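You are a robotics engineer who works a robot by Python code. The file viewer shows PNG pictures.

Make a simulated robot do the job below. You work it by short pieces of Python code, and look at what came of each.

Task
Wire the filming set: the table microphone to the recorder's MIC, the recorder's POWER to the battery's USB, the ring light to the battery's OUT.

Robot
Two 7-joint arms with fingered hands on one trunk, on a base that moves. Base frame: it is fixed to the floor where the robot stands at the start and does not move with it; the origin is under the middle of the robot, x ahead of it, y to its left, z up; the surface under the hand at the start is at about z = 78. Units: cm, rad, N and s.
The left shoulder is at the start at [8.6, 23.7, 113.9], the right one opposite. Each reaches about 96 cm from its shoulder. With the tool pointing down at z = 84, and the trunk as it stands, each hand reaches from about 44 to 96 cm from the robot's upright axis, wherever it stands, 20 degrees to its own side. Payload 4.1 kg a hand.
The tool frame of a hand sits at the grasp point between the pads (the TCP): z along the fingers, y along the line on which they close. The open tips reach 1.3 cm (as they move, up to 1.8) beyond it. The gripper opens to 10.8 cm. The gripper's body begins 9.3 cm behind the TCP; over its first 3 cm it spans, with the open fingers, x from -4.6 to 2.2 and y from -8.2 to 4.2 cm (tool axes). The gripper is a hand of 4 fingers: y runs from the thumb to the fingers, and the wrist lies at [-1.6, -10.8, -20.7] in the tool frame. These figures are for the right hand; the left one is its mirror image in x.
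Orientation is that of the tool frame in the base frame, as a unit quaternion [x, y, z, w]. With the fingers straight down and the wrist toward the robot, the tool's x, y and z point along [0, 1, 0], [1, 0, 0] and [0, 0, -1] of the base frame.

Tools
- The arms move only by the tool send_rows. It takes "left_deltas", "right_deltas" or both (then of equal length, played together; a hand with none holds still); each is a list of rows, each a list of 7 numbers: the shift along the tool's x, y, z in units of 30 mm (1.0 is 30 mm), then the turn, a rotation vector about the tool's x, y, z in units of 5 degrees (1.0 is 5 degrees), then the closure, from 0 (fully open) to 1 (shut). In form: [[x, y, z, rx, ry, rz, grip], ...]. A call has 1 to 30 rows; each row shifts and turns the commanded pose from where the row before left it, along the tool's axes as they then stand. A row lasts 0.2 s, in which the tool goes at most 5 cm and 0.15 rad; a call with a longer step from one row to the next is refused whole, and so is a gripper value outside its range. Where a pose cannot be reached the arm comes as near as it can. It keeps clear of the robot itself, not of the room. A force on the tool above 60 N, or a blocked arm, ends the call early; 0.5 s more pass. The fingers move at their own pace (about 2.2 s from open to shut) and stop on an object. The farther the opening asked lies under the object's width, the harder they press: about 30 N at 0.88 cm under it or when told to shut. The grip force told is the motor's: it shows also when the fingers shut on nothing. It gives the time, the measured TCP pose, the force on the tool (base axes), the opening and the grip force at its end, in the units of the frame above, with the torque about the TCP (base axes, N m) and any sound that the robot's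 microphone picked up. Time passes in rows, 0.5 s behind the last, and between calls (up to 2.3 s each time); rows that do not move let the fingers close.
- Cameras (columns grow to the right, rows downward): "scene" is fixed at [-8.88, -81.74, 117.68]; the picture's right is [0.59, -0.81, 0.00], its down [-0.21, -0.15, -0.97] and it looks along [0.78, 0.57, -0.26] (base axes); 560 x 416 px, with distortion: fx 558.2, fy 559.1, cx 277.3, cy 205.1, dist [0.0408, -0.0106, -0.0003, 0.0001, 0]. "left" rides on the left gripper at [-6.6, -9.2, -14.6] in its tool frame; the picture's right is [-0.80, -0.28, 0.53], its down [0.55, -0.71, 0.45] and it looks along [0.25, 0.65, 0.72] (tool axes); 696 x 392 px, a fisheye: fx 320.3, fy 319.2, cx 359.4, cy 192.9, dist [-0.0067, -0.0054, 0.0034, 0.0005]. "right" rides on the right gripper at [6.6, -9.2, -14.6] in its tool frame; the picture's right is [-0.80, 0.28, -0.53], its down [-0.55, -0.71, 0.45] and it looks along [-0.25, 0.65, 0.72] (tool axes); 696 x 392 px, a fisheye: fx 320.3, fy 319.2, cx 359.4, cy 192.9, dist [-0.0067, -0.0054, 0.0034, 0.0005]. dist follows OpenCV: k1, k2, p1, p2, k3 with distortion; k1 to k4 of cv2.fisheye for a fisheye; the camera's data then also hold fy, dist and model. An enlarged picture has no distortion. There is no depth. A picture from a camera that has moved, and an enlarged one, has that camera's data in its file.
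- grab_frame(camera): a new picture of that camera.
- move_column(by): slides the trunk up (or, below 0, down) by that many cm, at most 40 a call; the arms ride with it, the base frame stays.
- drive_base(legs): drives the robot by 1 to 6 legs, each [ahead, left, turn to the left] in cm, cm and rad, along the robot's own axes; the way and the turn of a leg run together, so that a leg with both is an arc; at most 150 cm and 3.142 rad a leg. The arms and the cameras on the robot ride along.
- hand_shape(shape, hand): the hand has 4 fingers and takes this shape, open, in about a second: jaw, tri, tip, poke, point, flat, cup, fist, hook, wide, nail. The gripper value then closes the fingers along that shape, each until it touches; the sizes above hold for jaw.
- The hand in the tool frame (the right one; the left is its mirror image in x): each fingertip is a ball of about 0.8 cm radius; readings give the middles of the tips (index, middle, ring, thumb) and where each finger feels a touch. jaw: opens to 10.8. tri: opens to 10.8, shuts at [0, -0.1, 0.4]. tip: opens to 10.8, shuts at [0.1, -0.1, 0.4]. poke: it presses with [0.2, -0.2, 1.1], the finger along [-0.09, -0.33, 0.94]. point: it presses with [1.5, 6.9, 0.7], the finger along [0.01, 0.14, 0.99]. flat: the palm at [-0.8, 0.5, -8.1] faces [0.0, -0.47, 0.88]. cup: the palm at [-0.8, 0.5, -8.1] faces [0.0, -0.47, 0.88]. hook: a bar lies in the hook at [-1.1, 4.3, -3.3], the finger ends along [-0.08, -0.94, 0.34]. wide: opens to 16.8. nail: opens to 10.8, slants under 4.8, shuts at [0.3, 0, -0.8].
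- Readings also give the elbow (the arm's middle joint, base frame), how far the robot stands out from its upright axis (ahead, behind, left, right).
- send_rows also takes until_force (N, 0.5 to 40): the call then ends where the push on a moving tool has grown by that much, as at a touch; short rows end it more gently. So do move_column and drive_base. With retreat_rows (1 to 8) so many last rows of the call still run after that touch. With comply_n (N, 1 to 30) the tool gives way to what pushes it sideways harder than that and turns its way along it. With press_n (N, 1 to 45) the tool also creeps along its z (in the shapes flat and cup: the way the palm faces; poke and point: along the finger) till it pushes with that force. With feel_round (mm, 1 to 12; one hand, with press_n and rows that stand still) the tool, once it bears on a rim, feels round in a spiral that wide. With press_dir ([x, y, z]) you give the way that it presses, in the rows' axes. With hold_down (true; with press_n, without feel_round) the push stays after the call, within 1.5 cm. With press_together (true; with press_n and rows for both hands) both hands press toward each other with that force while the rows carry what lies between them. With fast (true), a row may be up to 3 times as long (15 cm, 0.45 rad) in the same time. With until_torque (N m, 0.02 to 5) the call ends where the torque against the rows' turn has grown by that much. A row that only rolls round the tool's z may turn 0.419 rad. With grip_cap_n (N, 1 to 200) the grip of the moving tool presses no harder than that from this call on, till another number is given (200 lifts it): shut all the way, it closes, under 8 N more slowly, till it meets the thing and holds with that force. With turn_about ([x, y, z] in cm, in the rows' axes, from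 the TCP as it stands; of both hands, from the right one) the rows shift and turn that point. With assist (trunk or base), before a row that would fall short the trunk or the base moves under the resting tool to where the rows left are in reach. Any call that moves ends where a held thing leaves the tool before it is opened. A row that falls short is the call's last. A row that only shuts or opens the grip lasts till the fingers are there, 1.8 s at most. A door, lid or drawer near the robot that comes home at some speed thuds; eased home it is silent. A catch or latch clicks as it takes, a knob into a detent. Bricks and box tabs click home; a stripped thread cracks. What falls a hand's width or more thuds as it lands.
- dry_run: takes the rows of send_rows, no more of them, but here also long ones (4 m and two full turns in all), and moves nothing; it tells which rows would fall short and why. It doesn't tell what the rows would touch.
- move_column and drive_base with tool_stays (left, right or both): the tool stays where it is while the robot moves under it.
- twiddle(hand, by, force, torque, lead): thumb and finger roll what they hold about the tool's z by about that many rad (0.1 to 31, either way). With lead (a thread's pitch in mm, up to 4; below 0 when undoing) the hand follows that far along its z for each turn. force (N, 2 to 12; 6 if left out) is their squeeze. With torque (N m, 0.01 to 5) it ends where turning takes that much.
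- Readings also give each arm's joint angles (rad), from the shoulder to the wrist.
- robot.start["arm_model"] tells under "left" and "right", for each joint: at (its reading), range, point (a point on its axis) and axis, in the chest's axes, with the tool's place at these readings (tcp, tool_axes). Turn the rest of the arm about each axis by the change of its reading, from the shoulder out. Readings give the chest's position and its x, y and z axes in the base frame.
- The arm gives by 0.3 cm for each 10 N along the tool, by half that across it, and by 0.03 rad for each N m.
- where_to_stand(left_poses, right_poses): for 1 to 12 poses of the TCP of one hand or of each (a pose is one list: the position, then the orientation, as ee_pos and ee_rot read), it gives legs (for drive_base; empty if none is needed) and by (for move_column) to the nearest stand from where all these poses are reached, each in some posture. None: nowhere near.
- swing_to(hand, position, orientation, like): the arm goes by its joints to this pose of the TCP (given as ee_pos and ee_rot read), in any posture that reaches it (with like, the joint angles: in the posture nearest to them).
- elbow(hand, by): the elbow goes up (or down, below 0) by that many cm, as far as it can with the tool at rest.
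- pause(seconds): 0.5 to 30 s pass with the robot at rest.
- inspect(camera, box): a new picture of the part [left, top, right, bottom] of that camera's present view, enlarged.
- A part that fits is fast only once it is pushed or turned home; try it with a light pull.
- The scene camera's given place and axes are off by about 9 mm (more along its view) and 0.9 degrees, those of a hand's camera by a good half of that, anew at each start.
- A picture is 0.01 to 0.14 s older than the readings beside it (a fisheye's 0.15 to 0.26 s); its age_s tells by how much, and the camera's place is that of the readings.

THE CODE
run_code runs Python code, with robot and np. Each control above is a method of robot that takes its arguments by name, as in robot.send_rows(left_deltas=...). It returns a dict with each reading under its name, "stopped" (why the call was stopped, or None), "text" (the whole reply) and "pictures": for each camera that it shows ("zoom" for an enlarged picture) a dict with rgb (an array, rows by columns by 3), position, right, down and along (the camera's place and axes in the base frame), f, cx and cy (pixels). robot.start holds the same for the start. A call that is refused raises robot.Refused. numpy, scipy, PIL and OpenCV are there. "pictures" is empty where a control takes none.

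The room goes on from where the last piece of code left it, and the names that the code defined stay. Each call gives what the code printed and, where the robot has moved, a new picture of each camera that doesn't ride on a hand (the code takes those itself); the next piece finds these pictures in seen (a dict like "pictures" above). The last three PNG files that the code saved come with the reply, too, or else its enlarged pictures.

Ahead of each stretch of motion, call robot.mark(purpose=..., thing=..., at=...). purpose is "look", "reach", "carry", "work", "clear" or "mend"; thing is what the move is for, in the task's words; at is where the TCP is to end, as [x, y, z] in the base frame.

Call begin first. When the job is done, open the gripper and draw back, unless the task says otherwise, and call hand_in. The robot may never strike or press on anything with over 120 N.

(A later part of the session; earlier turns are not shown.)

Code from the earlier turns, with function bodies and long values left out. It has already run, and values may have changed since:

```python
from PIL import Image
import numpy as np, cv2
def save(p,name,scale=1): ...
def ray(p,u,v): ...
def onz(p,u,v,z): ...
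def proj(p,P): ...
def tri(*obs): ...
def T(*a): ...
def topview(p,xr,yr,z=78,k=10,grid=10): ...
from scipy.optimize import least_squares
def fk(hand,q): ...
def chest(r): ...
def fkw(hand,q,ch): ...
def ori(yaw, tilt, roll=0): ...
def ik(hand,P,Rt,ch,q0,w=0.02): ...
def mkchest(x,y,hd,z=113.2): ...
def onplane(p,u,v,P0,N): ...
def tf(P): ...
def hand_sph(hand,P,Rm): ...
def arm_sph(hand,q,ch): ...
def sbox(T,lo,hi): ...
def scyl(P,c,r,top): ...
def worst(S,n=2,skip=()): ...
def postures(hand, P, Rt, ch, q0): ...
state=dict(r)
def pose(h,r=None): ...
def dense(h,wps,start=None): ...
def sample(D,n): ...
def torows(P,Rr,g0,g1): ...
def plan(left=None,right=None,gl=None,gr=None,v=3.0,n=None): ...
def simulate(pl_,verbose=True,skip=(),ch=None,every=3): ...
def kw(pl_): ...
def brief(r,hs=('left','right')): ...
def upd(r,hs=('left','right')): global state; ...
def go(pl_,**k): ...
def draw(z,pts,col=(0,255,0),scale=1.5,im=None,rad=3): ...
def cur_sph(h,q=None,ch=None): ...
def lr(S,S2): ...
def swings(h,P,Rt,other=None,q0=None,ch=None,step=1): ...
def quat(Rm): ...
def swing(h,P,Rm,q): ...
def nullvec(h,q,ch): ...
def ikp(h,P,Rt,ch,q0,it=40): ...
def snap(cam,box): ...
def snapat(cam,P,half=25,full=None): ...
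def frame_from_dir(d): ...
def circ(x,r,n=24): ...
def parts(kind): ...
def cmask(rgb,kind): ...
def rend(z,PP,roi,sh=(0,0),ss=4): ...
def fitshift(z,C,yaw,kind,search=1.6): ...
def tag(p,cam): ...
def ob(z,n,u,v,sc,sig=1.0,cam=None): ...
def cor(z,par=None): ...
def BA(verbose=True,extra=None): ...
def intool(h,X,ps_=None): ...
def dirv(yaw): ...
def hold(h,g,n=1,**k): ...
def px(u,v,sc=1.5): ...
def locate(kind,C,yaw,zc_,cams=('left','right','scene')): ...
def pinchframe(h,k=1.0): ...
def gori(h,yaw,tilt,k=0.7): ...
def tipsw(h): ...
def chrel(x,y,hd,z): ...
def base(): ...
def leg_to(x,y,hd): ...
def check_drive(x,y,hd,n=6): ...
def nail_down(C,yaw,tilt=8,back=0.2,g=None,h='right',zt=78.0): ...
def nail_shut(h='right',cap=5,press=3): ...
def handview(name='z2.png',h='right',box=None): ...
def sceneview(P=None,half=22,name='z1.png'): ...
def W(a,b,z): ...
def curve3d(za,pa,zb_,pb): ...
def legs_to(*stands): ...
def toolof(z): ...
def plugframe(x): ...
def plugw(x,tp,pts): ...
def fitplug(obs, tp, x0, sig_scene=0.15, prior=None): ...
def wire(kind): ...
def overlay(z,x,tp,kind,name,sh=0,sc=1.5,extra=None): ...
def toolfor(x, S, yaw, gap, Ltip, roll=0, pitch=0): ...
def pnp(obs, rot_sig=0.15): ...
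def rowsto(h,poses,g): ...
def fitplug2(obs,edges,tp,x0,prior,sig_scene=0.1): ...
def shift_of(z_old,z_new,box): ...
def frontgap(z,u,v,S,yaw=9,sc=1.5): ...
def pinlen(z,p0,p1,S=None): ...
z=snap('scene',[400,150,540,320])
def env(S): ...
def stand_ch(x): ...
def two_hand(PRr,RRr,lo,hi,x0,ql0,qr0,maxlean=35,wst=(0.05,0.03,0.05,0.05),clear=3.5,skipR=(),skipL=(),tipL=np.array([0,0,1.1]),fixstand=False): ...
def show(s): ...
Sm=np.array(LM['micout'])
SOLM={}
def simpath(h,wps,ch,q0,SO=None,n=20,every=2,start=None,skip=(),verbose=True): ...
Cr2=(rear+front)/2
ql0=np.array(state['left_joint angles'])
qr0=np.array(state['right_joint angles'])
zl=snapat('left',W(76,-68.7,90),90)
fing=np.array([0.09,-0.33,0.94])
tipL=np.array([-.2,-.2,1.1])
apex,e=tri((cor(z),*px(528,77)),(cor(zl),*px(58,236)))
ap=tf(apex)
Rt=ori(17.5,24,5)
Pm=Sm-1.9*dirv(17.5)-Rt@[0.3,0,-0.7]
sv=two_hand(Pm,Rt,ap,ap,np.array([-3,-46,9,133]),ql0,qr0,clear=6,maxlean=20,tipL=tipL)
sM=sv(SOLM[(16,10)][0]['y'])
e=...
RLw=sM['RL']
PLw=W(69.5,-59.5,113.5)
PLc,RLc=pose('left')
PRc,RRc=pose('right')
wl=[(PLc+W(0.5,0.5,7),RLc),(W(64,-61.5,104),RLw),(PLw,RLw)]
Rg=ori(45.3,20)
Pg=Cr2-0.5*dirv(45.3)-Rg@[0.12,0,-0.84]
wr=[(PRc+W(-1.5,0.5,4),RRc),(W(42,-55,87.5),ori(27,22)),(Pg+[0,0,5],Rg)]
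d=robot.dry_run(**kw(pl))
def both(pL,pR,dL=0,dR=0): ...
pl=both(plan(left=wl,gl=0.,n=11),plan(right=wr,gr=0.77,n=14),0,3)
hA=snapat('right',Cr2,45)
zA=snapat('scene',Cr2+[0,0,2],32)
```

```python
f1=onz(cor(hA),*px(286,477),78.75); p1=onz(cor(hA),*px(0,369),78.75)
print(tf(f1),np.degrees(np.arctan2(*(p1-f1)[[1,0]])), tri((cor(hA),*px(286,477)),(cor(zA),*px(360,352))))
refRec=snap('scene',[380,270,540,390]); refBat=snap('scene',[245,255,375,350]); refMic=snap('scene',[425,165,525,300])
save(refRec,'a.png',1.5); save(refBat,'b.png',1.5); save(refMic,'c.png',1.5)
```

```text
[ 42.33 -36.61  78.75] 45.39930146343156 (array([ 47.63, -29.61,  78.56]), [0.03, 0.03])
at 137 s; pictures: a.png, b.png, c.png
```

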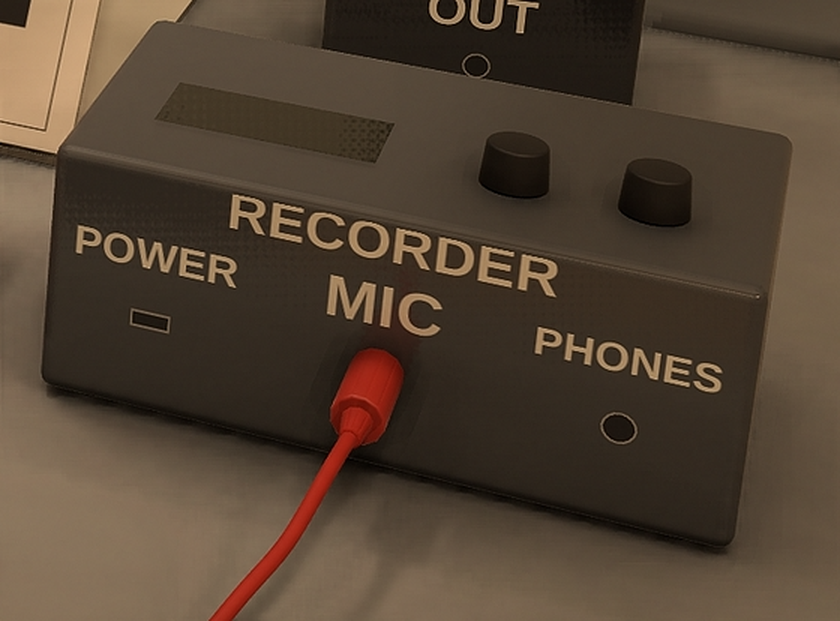

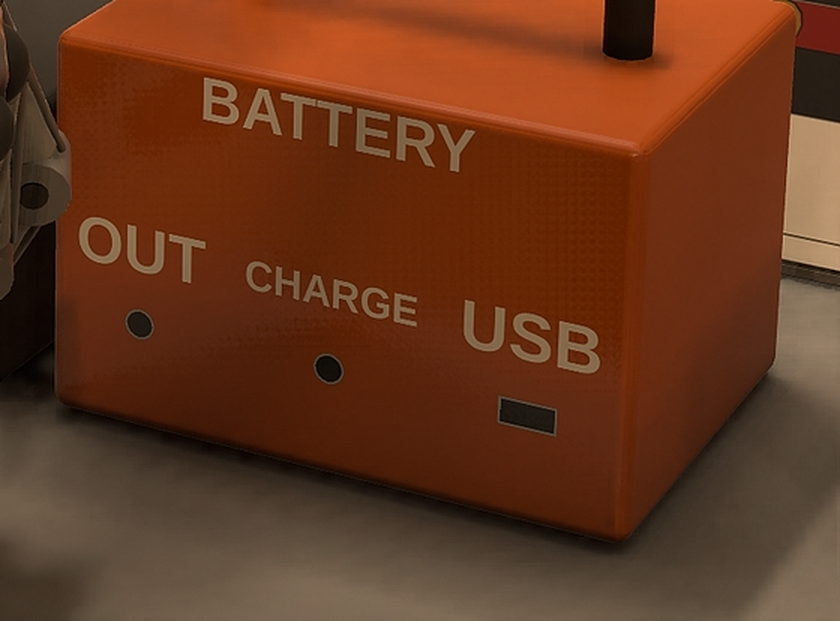

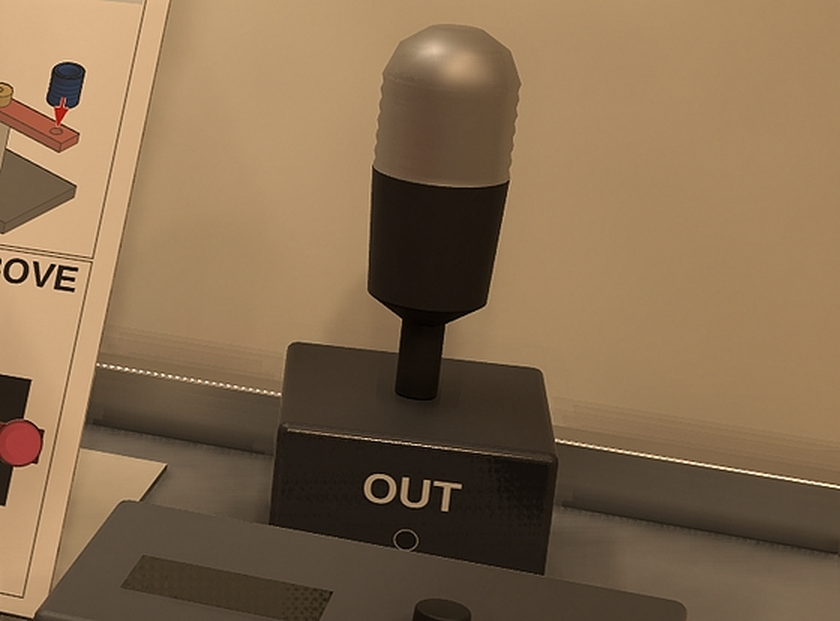

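```python
Cr2=W(42.36,-36.66,78.75)-1.4*dirv(45.4)
p=nail_down(Cr2,45.4,tilt=20,back=0.45,g=0.77)
go(p,until_force=3)
nail_shut()
hA=snapat('right',Cr2,55); zA=snapat('scene',Cr2+[0,0,1],26); save(hA,'a.png',1.5); save(zA,'b.png',1.5)
```

```text
t 140.1 stopped stopped in row 9 (right hand): the force on the tool changed by as much as was asked; the commanded pose now lies on the row's line, as far along as the tool got base [0.17, -43.41, 0.146] chest z 131.57 out [80.7, 28.9, 30.4, 31.4]
right pos [46.22, -30.71, 78.07] rot [0.908, 0.381, 0.158, -0.066] F [-0.5, -0.4, -0.1] T [-0.04, 0.0, -0.02] w 2.57 gf 0.1 
   tips [0.23, 2.02, -0.75] [0.02, -2.15, -0.85] elb [45.26, -52.38, 117.57] q [1.248, 0.058, -1.866, 1.477, -2.454, 1.59, -0.141]
  >> right joints allow a turn about the tool's z of: [4.712, -1.222]
  >> stops so far: 2
  >> stopped in row 9 (right hand): the force on the tool changed by as much as was asked; the commanded pose now lies on the row's line, as far along as the tool got
  err right [-0.18  0.07  0.15] [-0.21  0.17  0.12]
t 141.3 stopped None base [0.17, -43.41, 0.146] chest z 131.58 out [80.7, 28.9, 30.4, 31.4]
right pos [46.26, -30.74, 78.14] rot [0.908, 0.381, 0.158, -0.066] F [-0.9, -0.8, 3.2] T [-0.03, 0.01, 0.01] w 0.94 gf 3.5 
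   tips [0.23, 1.28, -0.72] [0.07, -1.42, -0.88] elb [44.88, -52.53, 117.32] q [1.246, 0.056, -1.866, 1.475, -2.454, 1.59, -0.141]
  >> left_mean force: [0.11, 0.05, 0.28]
  >> right_mean force: [0.55, -0.25, 3.28]
  >> right_touch: [[-0.13, 0.86, -0.35], -, -, [-0.03, -0.76, -0.35]]
  >> right joints allow a turn about the tool's z of: [4.712, -1.222]
  >> stops so far: 2
[[ 47.15 -31.66  78.9 ]
 [ 45.08 -29.91  78.99]]
at 141 s; pictures: scene, a.png, b.png
```

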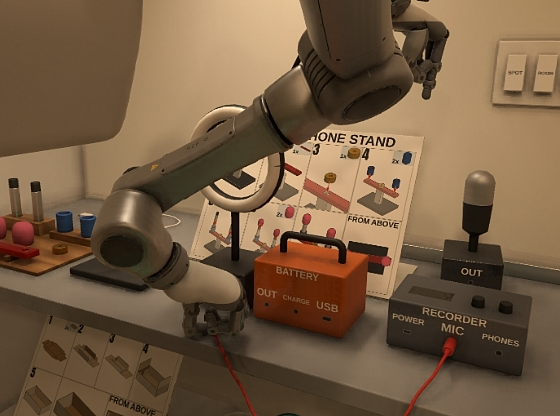

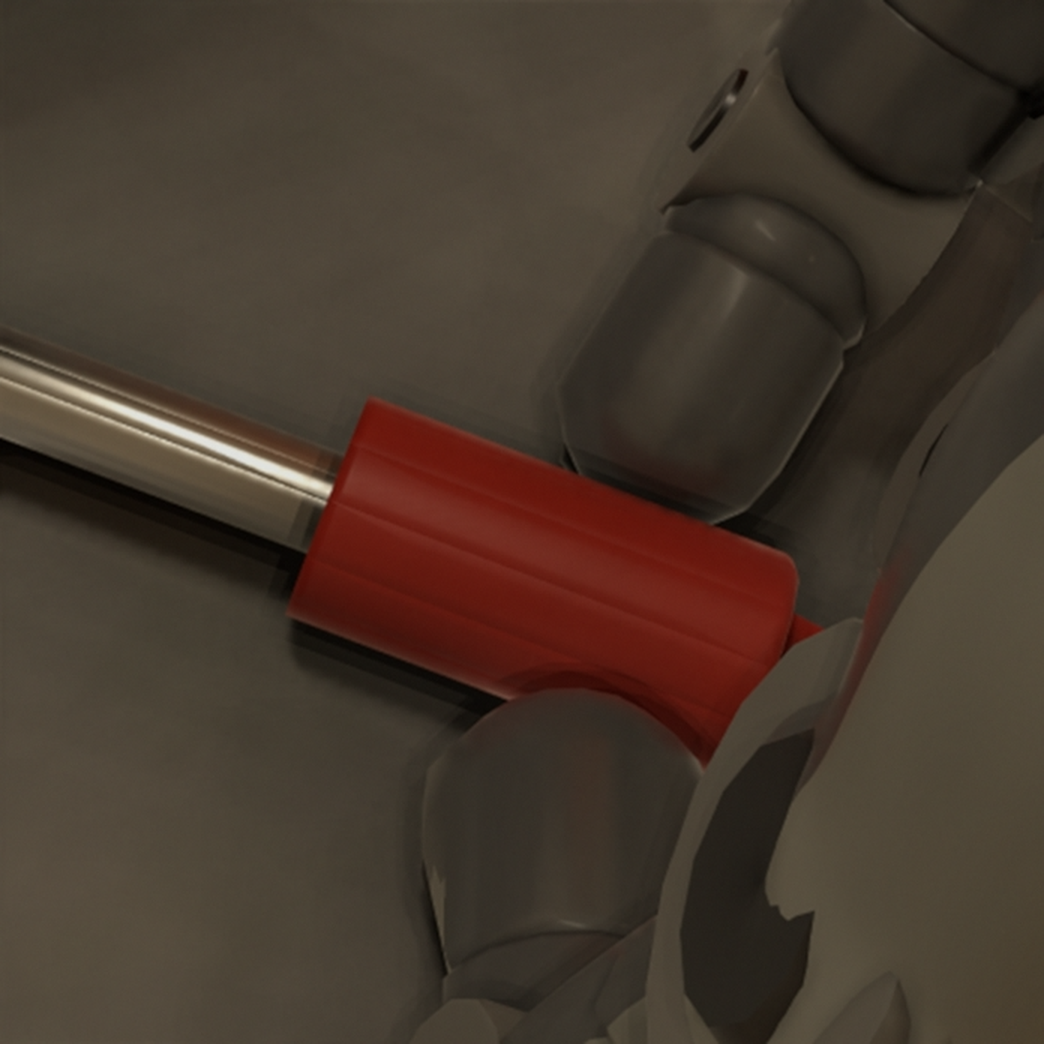

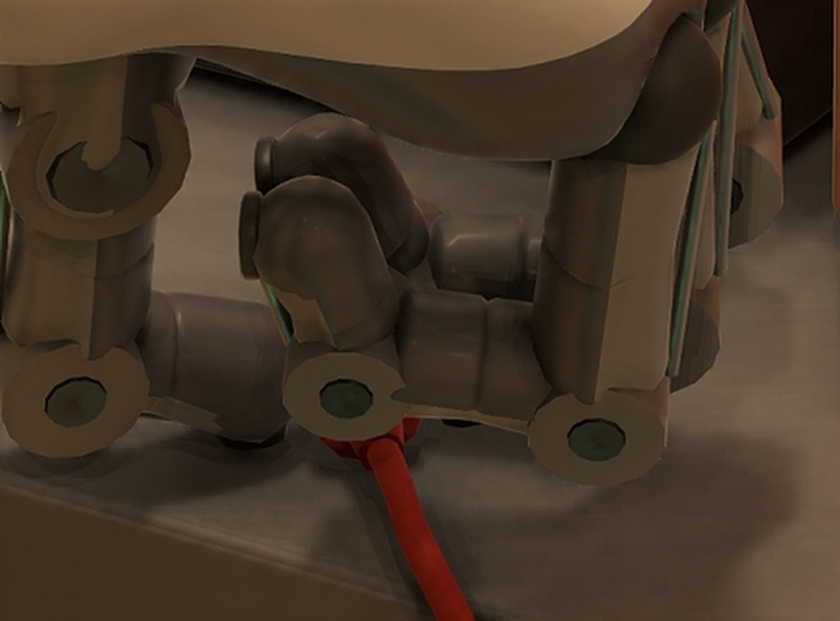

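```python
P,Rm=pose('right')
robot.mark(purpose='carry',thing='red plug to the microphone OUT',at=[float(x) for x in Sm-1.9*dirv(17.5)])
up=Rm.T@[0,0,1.]
r=robot.send_rows(right_deltas=[[0,0,0,0,0,0,1.]]+[[*map(float,up*d_/3),0,0,0,1.] for d_ in (0.5,0.8,0.8,0.9,1.0)],grip_cap_n=8); upd(r,('right',))
P,Rm=pose('right')
hA=snapat('right',P+Rm@[1.5,0,-0.5],70); zA=snapat('scene',P+[0,0,1],30); save(hA,'a.png',1.5); save(zA,'b.png',1.5)
```

```text
t 143.1 stopped None base [0.17, -43.41, 0.146] chest z 131.57 out [80.7, 28.9, 30.4, 31.3]
right pos [46.14, -30.83, 81.94] rot [0.908, 0.381, 0.158, -0.066] F [0.0, 0.2, 0.7] T [0.0, 0.03, 0.04] w 0.96 gf 3.6 
   tips [0.16, 1.31, -0.7] [0.13, -1.28, -0.89] elb [46.16, -52.85, 119.87] q [1.312, 0.091, -1.829, 1.571, -2.403, 1.641, -0.129]
  >> right_touch: [[0.18, 0.73, -0.74], -, -, [0.13, -0.57, -0.75]]
  >> right joints allow a turn about the tool's z of: [4.712, -1.222]
  >> stops so far: 2
at 143 s; pictures: scene, a.png, b.png
```

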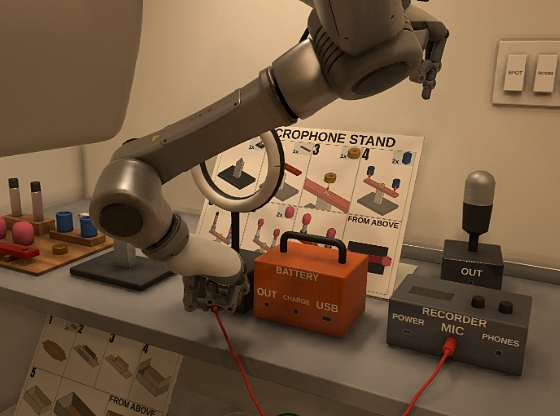

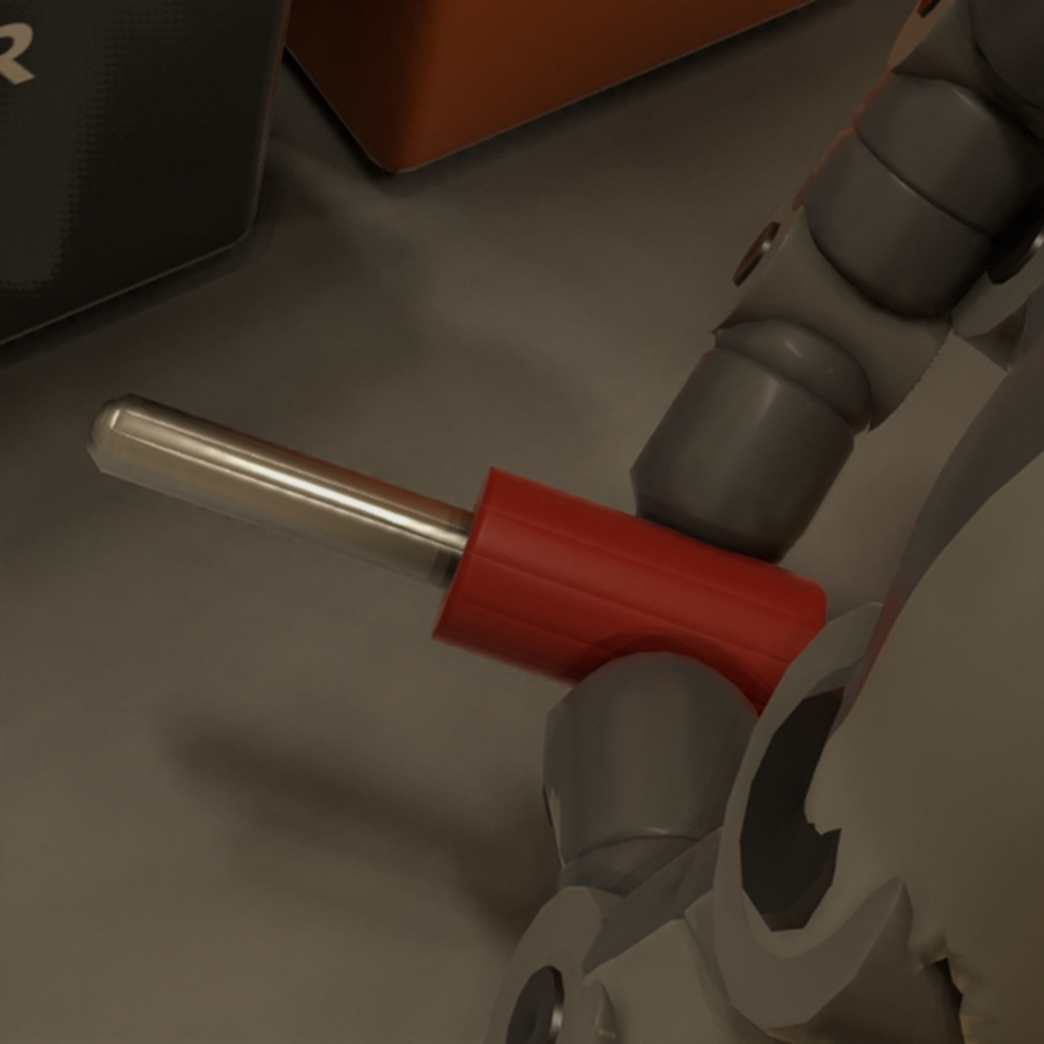

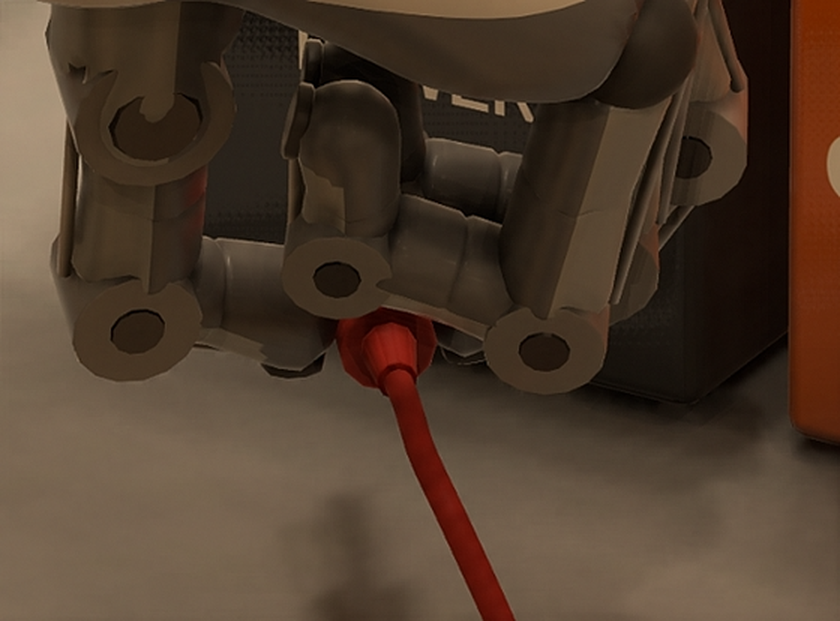

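```python
P,Rm=pose('right')
wr=[(W(41,-44,89),ori(40,20)),(W(41,-58,92),ori(26,20)),(W(42,-72,92.5),ori(17,20))]
pl=plan(right=wr,v=2.4); qs=simulate(pl); d=robot.dry_run(**kw(pl)); print(len(pl['right']['rows']),d['text'][:100])
chM=stand_ch([0.5,-49,9,131.6])
for h,q in qs.items():
    S_=cur_sph(h,q,chM); print(h,tf(fkw(h,q,chM)[0]),worst(S_,3))
SLw=cur_sph('left',qs['left'],chM)
Rm_=ori(17.5,20,8); Pm_=Sm-(0.8+4.75)*dirv(17.5)-Rm_@[0.15,0,-0.7]
simpath('right',[(W(59,-77,92),ori(17.5,20,4)),(Pm_+W(-0.5,-1.5,8),Rm_),(Pm_,Rm_)],chM,qs['right'],SLw,n=12)
```

```text
0  r [ 46. -31.  82.] e0.0 elb[ 46. -53. 120.] [(4.4, 'table', 0), (4.5, 'bat', 1)] LR 7.4
3  r [ 47. -34.  86.] e0.0 elb[ 48. -55. 123.] [(4.7, 'bat', 0), (6.7, 'ringbase', 0)] LR 5.0
6  r [ 48. -40.  90.] e0.0 elb[ 50. -60. 126.] [(6.0, 'bat', 0), (9.4, 'handle', 0)] LR 5.0
9  r [ 49. -47.  92.] e0.0 elb[ 50. -66. 128.] [(7.3, 'bat', 0), (10.4, 'handle', 0)] LR 8.3
12  r [ 50. -54.  92.] e0.0 elb[ 50. -72. 129.] [(9.6, 'bat', 9), (10.4, 'rec', 0)] LR 12.2
15  r [ 52. -61.  92.] e0.0 elb[ 48. -79. 131.] [(10.4, 'rec', 0), (11.9, 'knobs', 0)] LR 14.9
18  r [ 53. -65.  92.] e0.0 elb[ 47. -82. 132.] [(10.3, 'rec', 0), (11.6, 'knobs', 0)] LR 14.9
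q end {'right': array([ 1.38,  0.94, -1.88,  2.1 , -2.31,  1.61,  0.03])}
18 every row is in reach
right fingertips at the last pose, as now bent (base frame): [[53.2, -65.7, 93
left [ 76.38 -64.68 113.77] [(11.8, 'wall', 7), (11.9, 'card', 9), (14.9, 'mic', 9)]
right [ 49.74 -77.58  92.76] [(7.6, 'knobs', 9), (7.8, 'rec', 0), (15.2, 'table', 0)]
0 [ 50. -78.  93.] e0.0 elb [ 41. -94. 133.] [(7.6, 'knobs', 9), (7.8, 'rec', 0)] LR 15.0 [ 1.38  0.94 -1.88  2.1  -2.31  1.61  0.03]
2 [ 53. -78.  93.] e0.0 elb [ 41. -94. 133.] [(6.7, 'knobs', 9), (7.6, 'rec', 0)] LR 12.7 [ 1.39  0.95 -1.86  2.   -2.29  1.53 -0.05]
4 [ 59. -77.  92.] e0.0 elb [ 42. -93. 133.] [(6.8, 'knobs', 9), (6.8, 'rec', 0)] LR 10.2 [ 1.39  0.92 -1.83  1.81 -2.23  1.41 -0.19]
6 [ 64. -75.  91.] e0.0 elb [ 43. -91. 132.] [(6.2, 'rec', 0), (7.6, 'knobs', 7)] LR 7.5 [ 1.38  0.84 -1.79  1.61 -2.18  1.33 -0.3 ]
8 [ 67. -71.  88.] e0.0 elb [ 45. -87. 129.] [(4.3, 'rec', 7), (6.5, 'micbase', 0)] LR 6.5 [ 1.33  0.72 -1.76  1.42 -2.16  1.27 -0.36]
10 [ 68. -70.  83.] e0.0 elb [ 45. -85. 125.] [(1.9, 'rec', 6), (4.6, 'table', 0)] LR 9.5 [ 1.26  0.63 -1.77  1.29 -2.2   1.22 -0.35]
12 [ 68. -70.  80.] e0.0 elb [ 45. -84. 123.] [(0.7, 'rec', 8), (2.1, 'table', 0)] LR 10.7 [ 1.23  0.59 -1.77  1.22 -2.22  1.19 -0.36]
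at 143 s; pictures: scene
```

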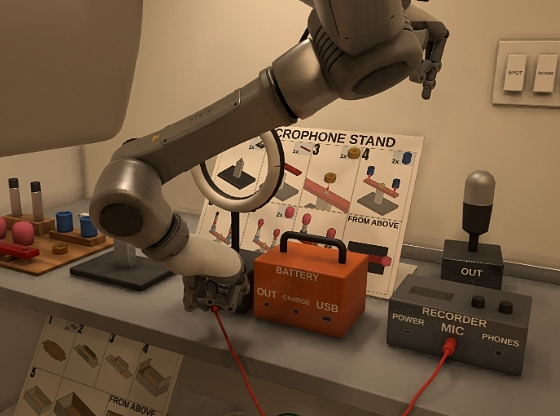

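```python
wr=[(W(40.7,-46,85.5),ori(37,20)),(W(41,-59,90),ori(25,20)),(W(42,-72,92.5),ori(17,20))]
pl=plan(right=wr,v=2.4); go(pl,grip_cap_n=8)
zA=snap('scene',[300,200,560,416]); save(zA,'a.png',1.5)
if state['right_width']>0.7:
    upd(robot.drive_base(legs=legs_to((0.5,-49,9))))
P,Rm=pose('right'); print(tf(P))
hA=snapat('right',P+Rm@[1.5,0,-0.5],70); zA=snapat('scene',P+[0,0,1],30); save(hA,'b.png',1.5); save(zA,'c.png',1.5)
```

```text
t 147.8 stopped None base [0.17, -43.41, 0.146] chest z 131.25 out [80.7, 28.9, 30.2, 53.3]
right pos [52.81, -64.47, 92.57] rot [0.974, 0.147, 0.172, -0.025] F [0.7, -0.2, 0.3] T [-0.01, -0.03, 0.0] w 0.91 gf 3.6 
   tips [0.16, 1.31, -0.7] [0.13, -1.28, -0.89] elb [46.97, -81.92, 132.92] q [1.386, 0.939, -1.88, 2.114, -2.309, 1.621, 0.044]
  >> right_touch: [[0.17, 0.7, -0.71], -, -, [0.07, -0.58, -0.66]]
  >> right joints allow a turn about the tool's z of: [6.283, -0.873]
  >> stops so far: 2
  err right [0.06 0.07 0.07] [-0.1  -0.04  0.15]
t 149.7 stopped None base [8.4, -48.24, 0.152] chest z 131.42 out [80.6, 28.9, 30.3, 53.2]
left pos [86.01, -52.18, 112.97] rot [0.773, 0.626, 0.078, 0.064] F [0.2, 0.5, 0.4] T [0.01, -0.02, 0.0] w 0.05 gf 0.1 
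   tips [-0.3, 0.11, 0.26] [-0.58, -0.33, -4.46] elb [51.74, -20.86, 138.73] q [1.721, 0.347, -1.707, 1.398, 0.871, -0.883, 1.452]
right pos [61.08, -68.78, 92.71] rot [0.973, 0.152, 0.172, -0.027] F [-0.1, -0.2, 0.3] T [0.02, 0.01, -0.03] w 0.91 gf 3.5 
   tips [0.16, 1.31, -0.7] [0.13, -1.28, -0.89] elb [55.42, -86.1, 132.42] q [1.386, 0.939, -1.88, 2.115, -2.309, 1.623, 0.045]
  >> right_touch: [[0.16, 0.74, -0.72], -, -, [0.05, -0.67, -0.71]]
  >> stops so far: 2
[ 49.57 -77.49  92.71]
at 150 s; pictures: scene, a.png, b.png, c.png
```

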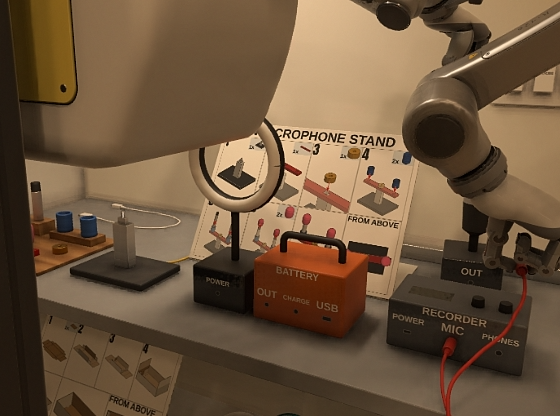

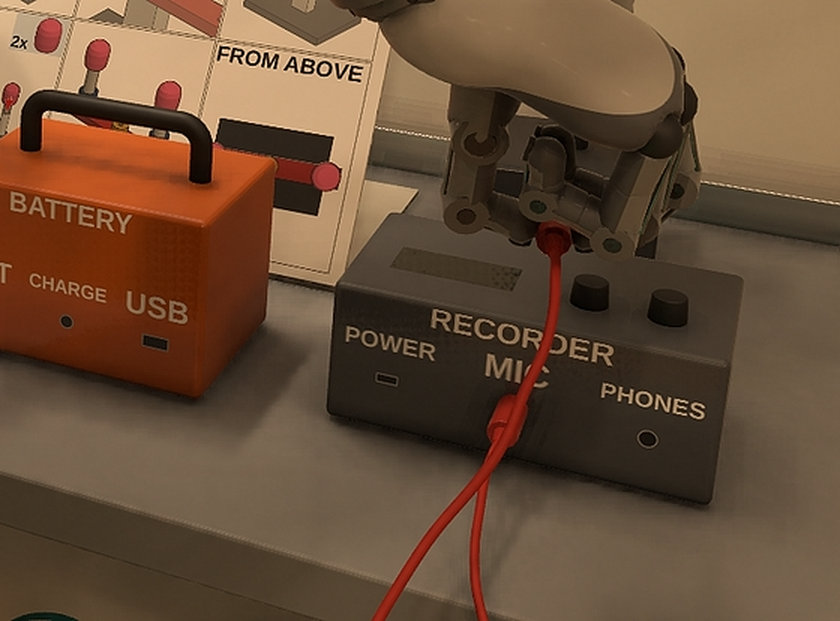

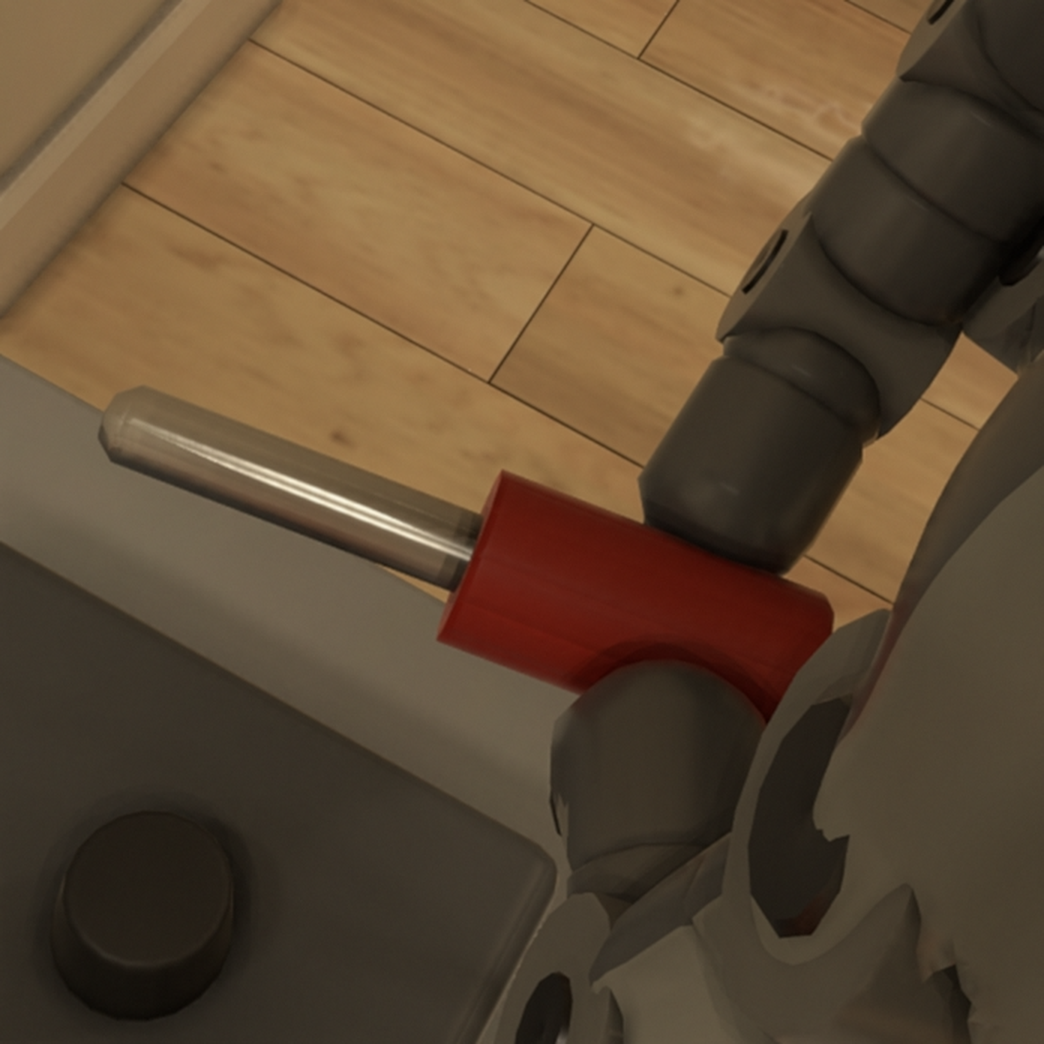

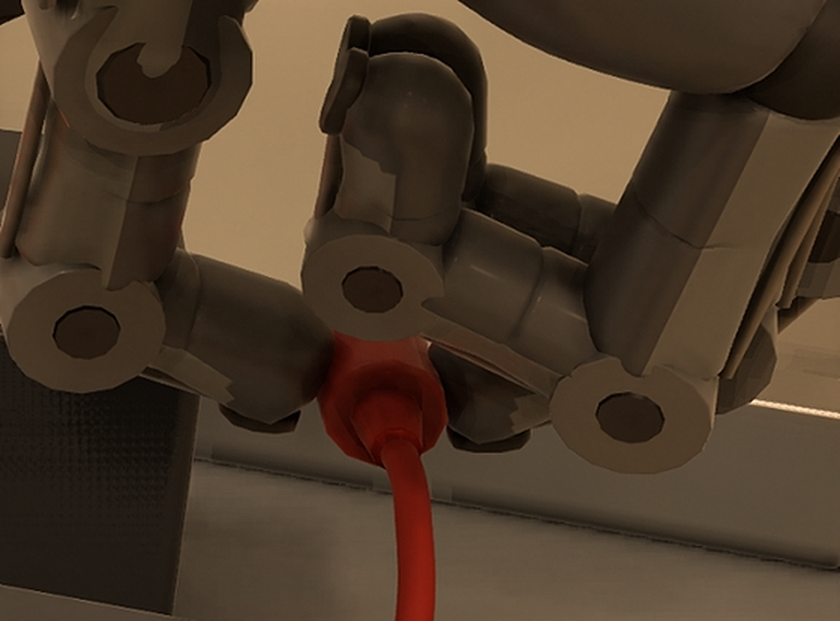

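```python
tp=pose('right')
obs=[(hA,[4.35,0,0],103,423,1.5),(hA,[1.4,0,0],470,556,1.5),(zA,[-1.4,0,0],384,401,1.5),(zA,[-2.4,0,0],403,449,1.5)]
x0_=np.array([0.55,0.05,-0.55,0,-18,0])
xm,shm=fitplug(obs,tp,x0_,sig_scene=0.2,prior=[.3,.15,.12,8,20,5])
overlay(hA,xm,tp,'red','a.png'); overlay(zA,xm,tp,'red','b.png',sh=shm)
A=plugw(xm,tp,[[0,0,0],[1,0,0]]); print('axis',tf(A[1]-A[0]))
hF=robot.grab_frame(camera='right')['pictures']['right']; save(hF,'c.png',1.5)
```

```text
plug [ 0.55 -0.08 -0.44 -9.03  6.87  0.  ] sd [0.03 0.06 0.08 1.19 2.09 5.  ] shift [ 0.03 -0.04  0.07] res [-0.6 -0.2  0.7 -0.1 -0.   0.1 -0.  -0.1]
axis [0.93 0.3  0.22]
at 150 s; pictures: a.png, b.png, c.png
```

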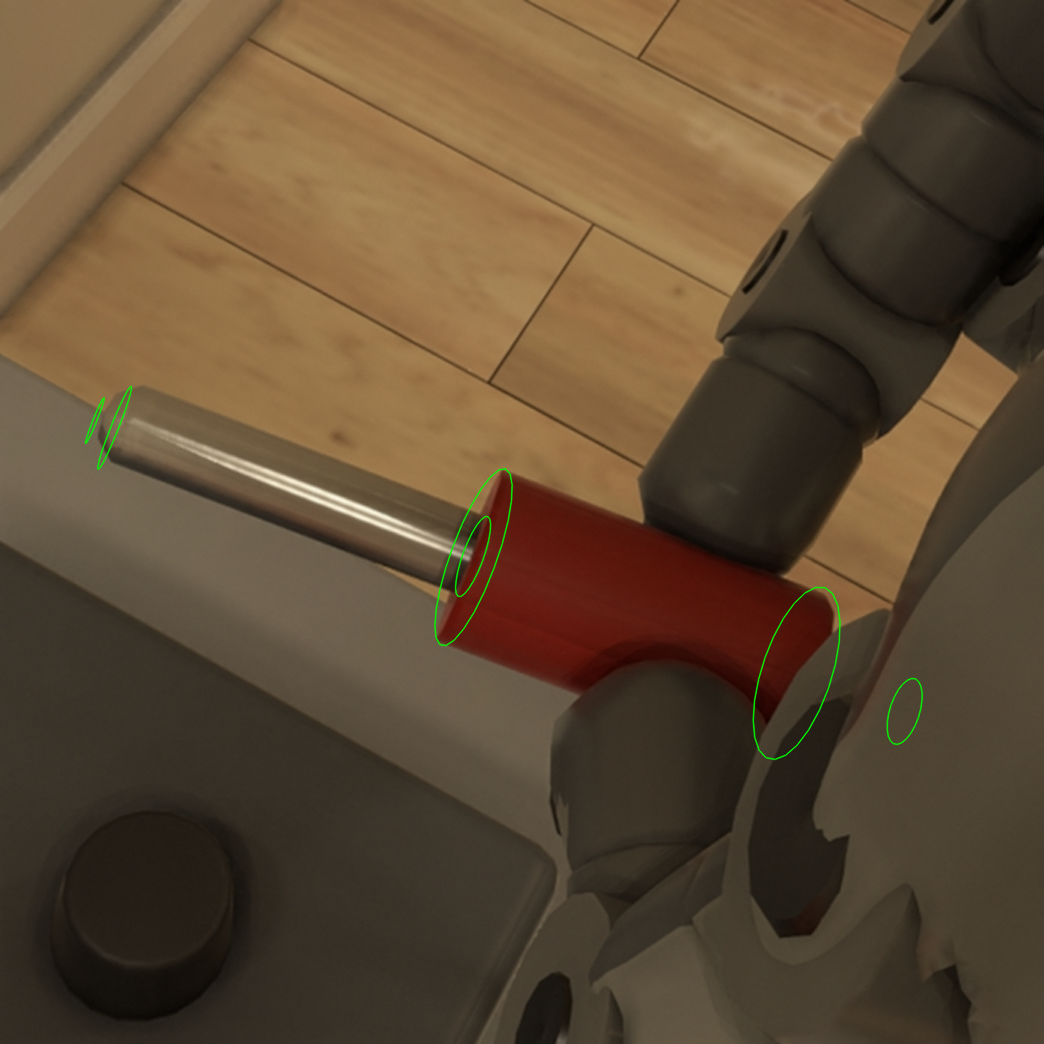

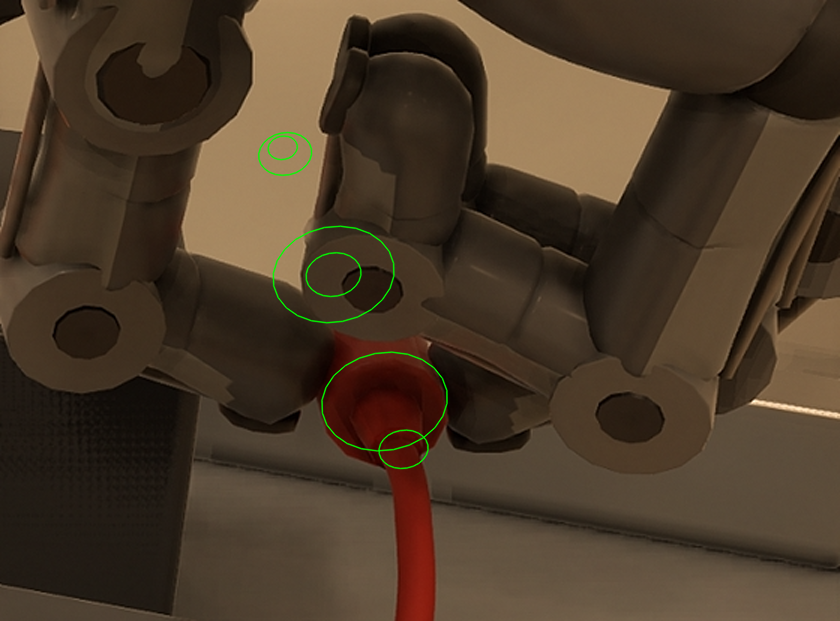

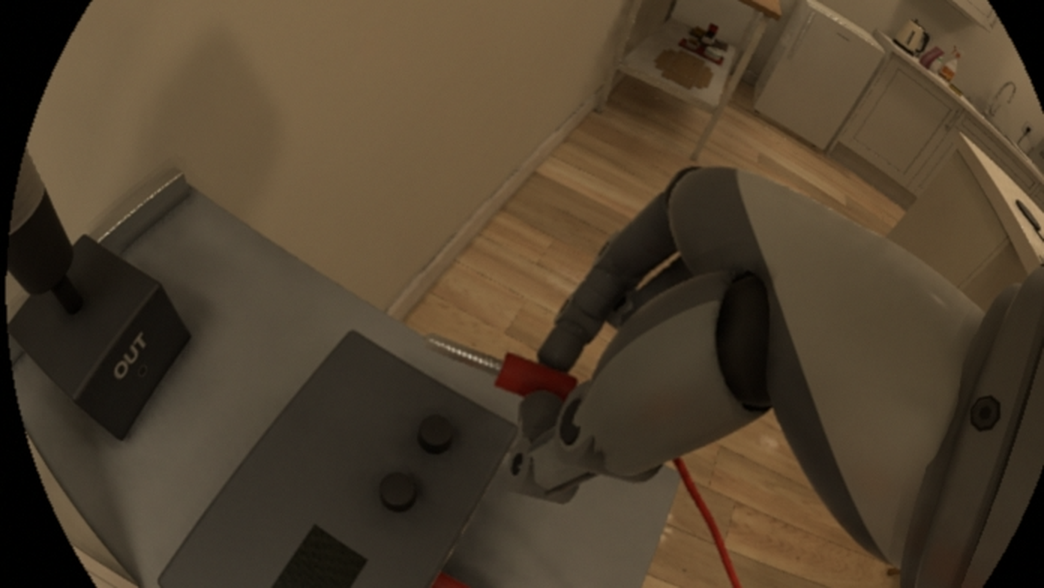

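```python
P,Rm=tp
lA=snapat('left',P+Rm@[2.5,0,-0.3],30); overlay(lA,xm,tp,'red','a.png')
zB=snapat('scene',P+Rm@[-0.7,0,-0.6],12); save(zB,'b.png',1.5)
hB=snapat('right',P+Rm@[3.2,-0.3,-0.1],36); save(hB,'c.png',1.5)
```

```text
at 150 s; pictures: a.png, b.png, c.png
```

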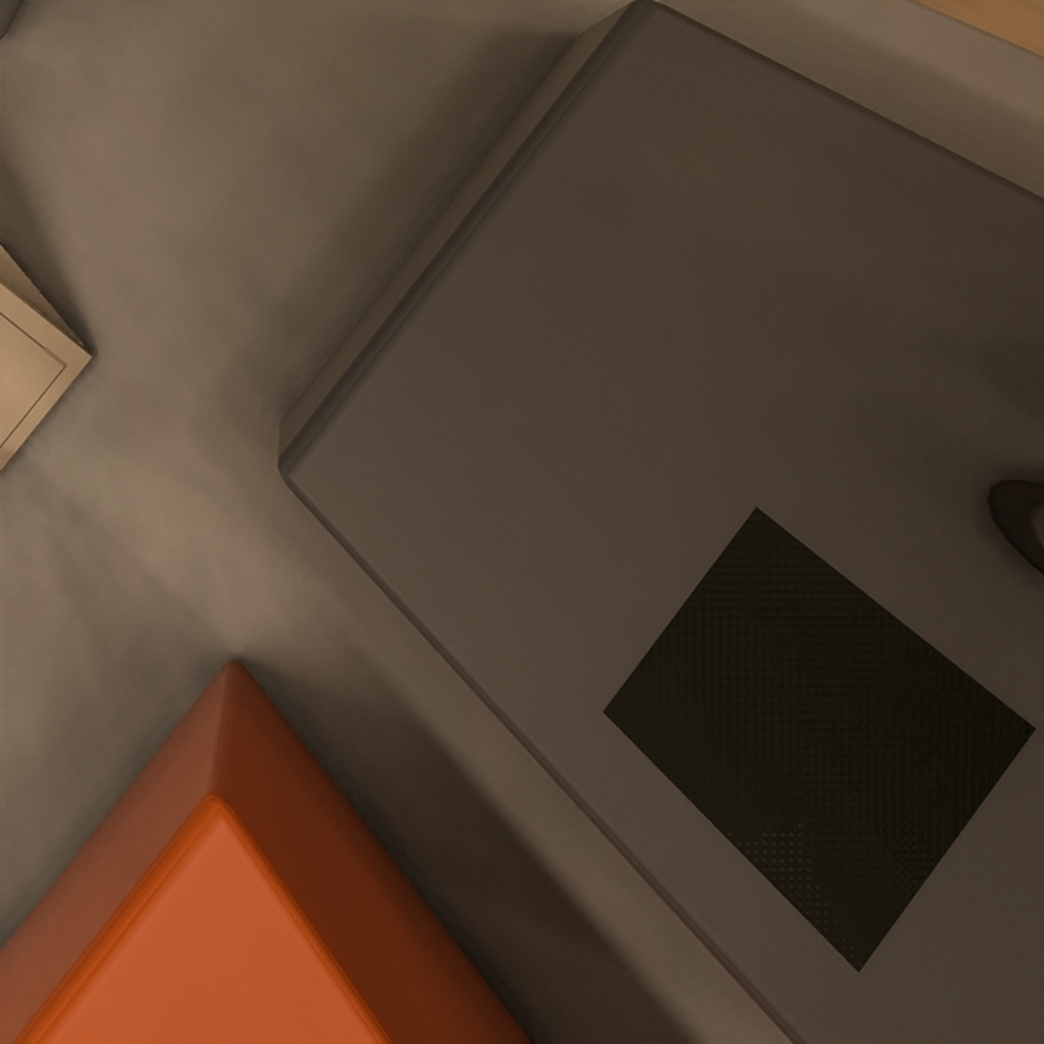

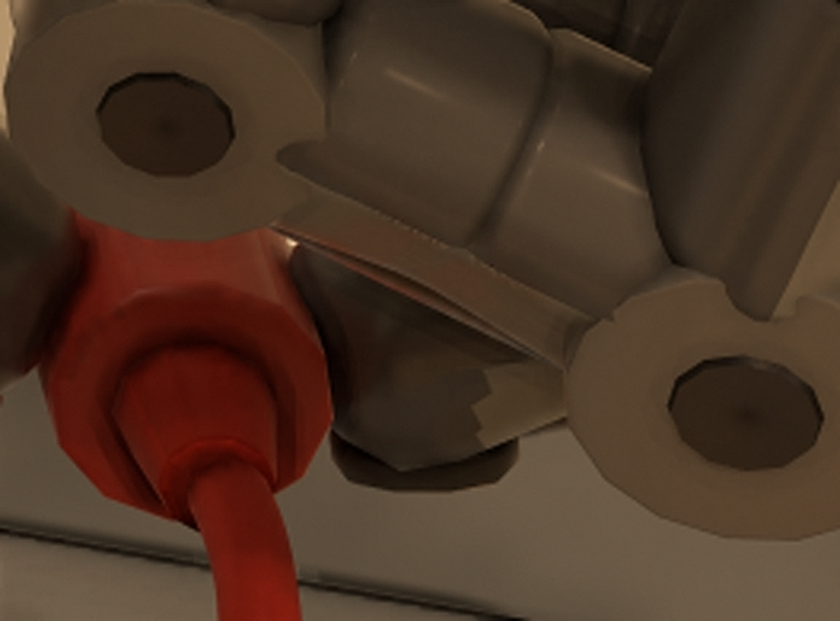

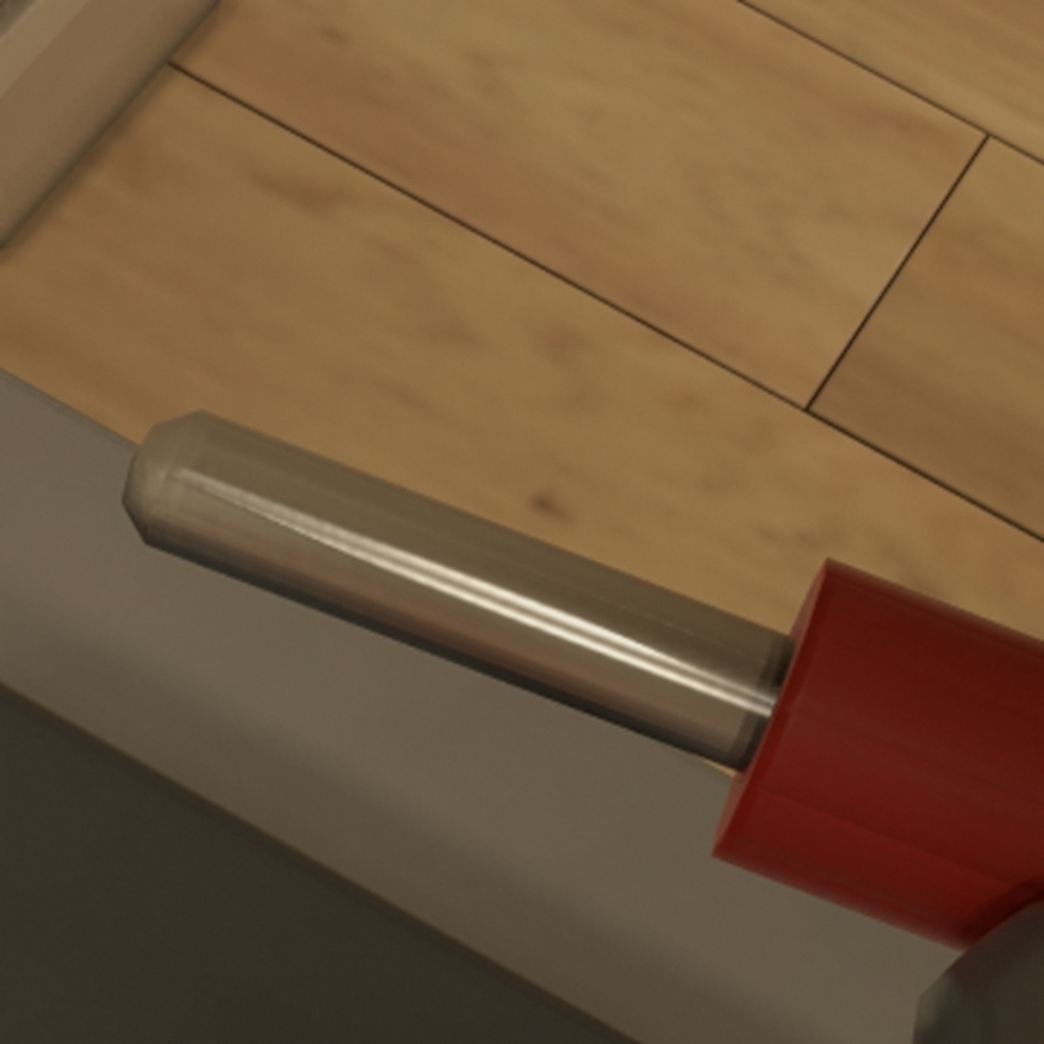

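```python
def fit3(obs,tp,x0,prior,face=(),sig_scene=0.2,sigs=None):
    cams=sorted({o[0]['cam'] for o in obs}-{'right'})
    def res(y):
        x=y[:6]; out=[]
        for k,(z,pt,u,v,sc) in enumerate(obs):
            sh=0 if z['cam']=='right' else y[6+3*cams.index(z['cam']):9+3*cams.index(z['cam'])]
            X=plugw(x,tp,pt)[0]+sh; zc_=cor(z)
            pxcm=np.linalg.norm(proj(zc_,X+np.array(zc_['right']))[0]-proj(zc_,X)[0]); out+=list((proj(zc_,X)[0]-px(u,v,sc))/pxcm/(0.025 if sigs is None else sigs[k]))
        for z,xf,ang,sg in face:
            A=plugw(x,tp,[[xf,0,0],[xf+1,0,0]]); d=np.array(cor(z)['position'])-A[0]; out.append((np.degrees(np.arcsin((A[1]-A[0])@d/np.linalg.norm(d)))-ang)/sg)
        return np.r_[out,y[6:]/sig_scene,(x-x0)/np.array(prior)]
    r=least_squares(res,np.r_[x0,np.zeros(3*len(cams))]); sd=np.sqrt(np.diag(np.linalg.inv(r.jac.T@r.jac)))
    A=plugw(r.x[:6],tp,[[0,0,0],[1,0,0]]); ax=A[1]-A[0]
    print('plug',r.x[:6],'sd',sd[:6],'shift',r.x[6:],'res',r.fun[:2*len(obs)+len(face)].round(1),'world yaw,pitch',np.degrees([np.arctan2(ax[1],ax[0]),np.arcsin(ax[2])])); return r.x[:6],r.x[6:]
obs=[(hB,[4.3,0,0],128,463,1.5),(hB,[1.4,0,0],770,706,1.5),(zB,[-1.4,0,0],186,405,1.5),(zB,[-2.4,0,0],220,487,1.5)]
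x0_=np.array([0.55,0.05,-0.55,0,18,0])
for fc in ([(hB,1.4,-2,1.5)],[]):
    xm,shm=fit3(obs,tp,x0_,[.3,.15,.12,8,20,5],face=fc,sigs=[.02,.02,.035,.035])
    if fc: xm1,shm1=xm,shm
xm,shm=xm1,shm1
overlay(hB,xm,tp,'red','a.png'); overlay(zB,xm,tp,'red','b.png',sh=shm)
```

```text
plug [ 0.81 -0.08 -0.44 -2.33 17.52  0.  ] sd [0.02 0.05 0.08 0.76 1.06 5.  ] shift [-0.1  -0.46 -0.51] res [ 1.3  0.8 -1.2 -0.9  0.6  0.3 -0.9 -0.8  2.6] world yaw,pitch [19.98  2.52]
plug [ 0.78 -0.05 -0.39 -5.62 11.62 -0.  ] sd [0.02 0.05 0.08 1.3  2.25 5.  ] shift [-0.05 -0.31 -0.31] res [ 0.3  0.3 -0.1 -0.4 -0.  -1.  -0.2  0.7] world yaw,pitch [23.33  8.34]
at 150 s; pictures: a.png, b.png
```

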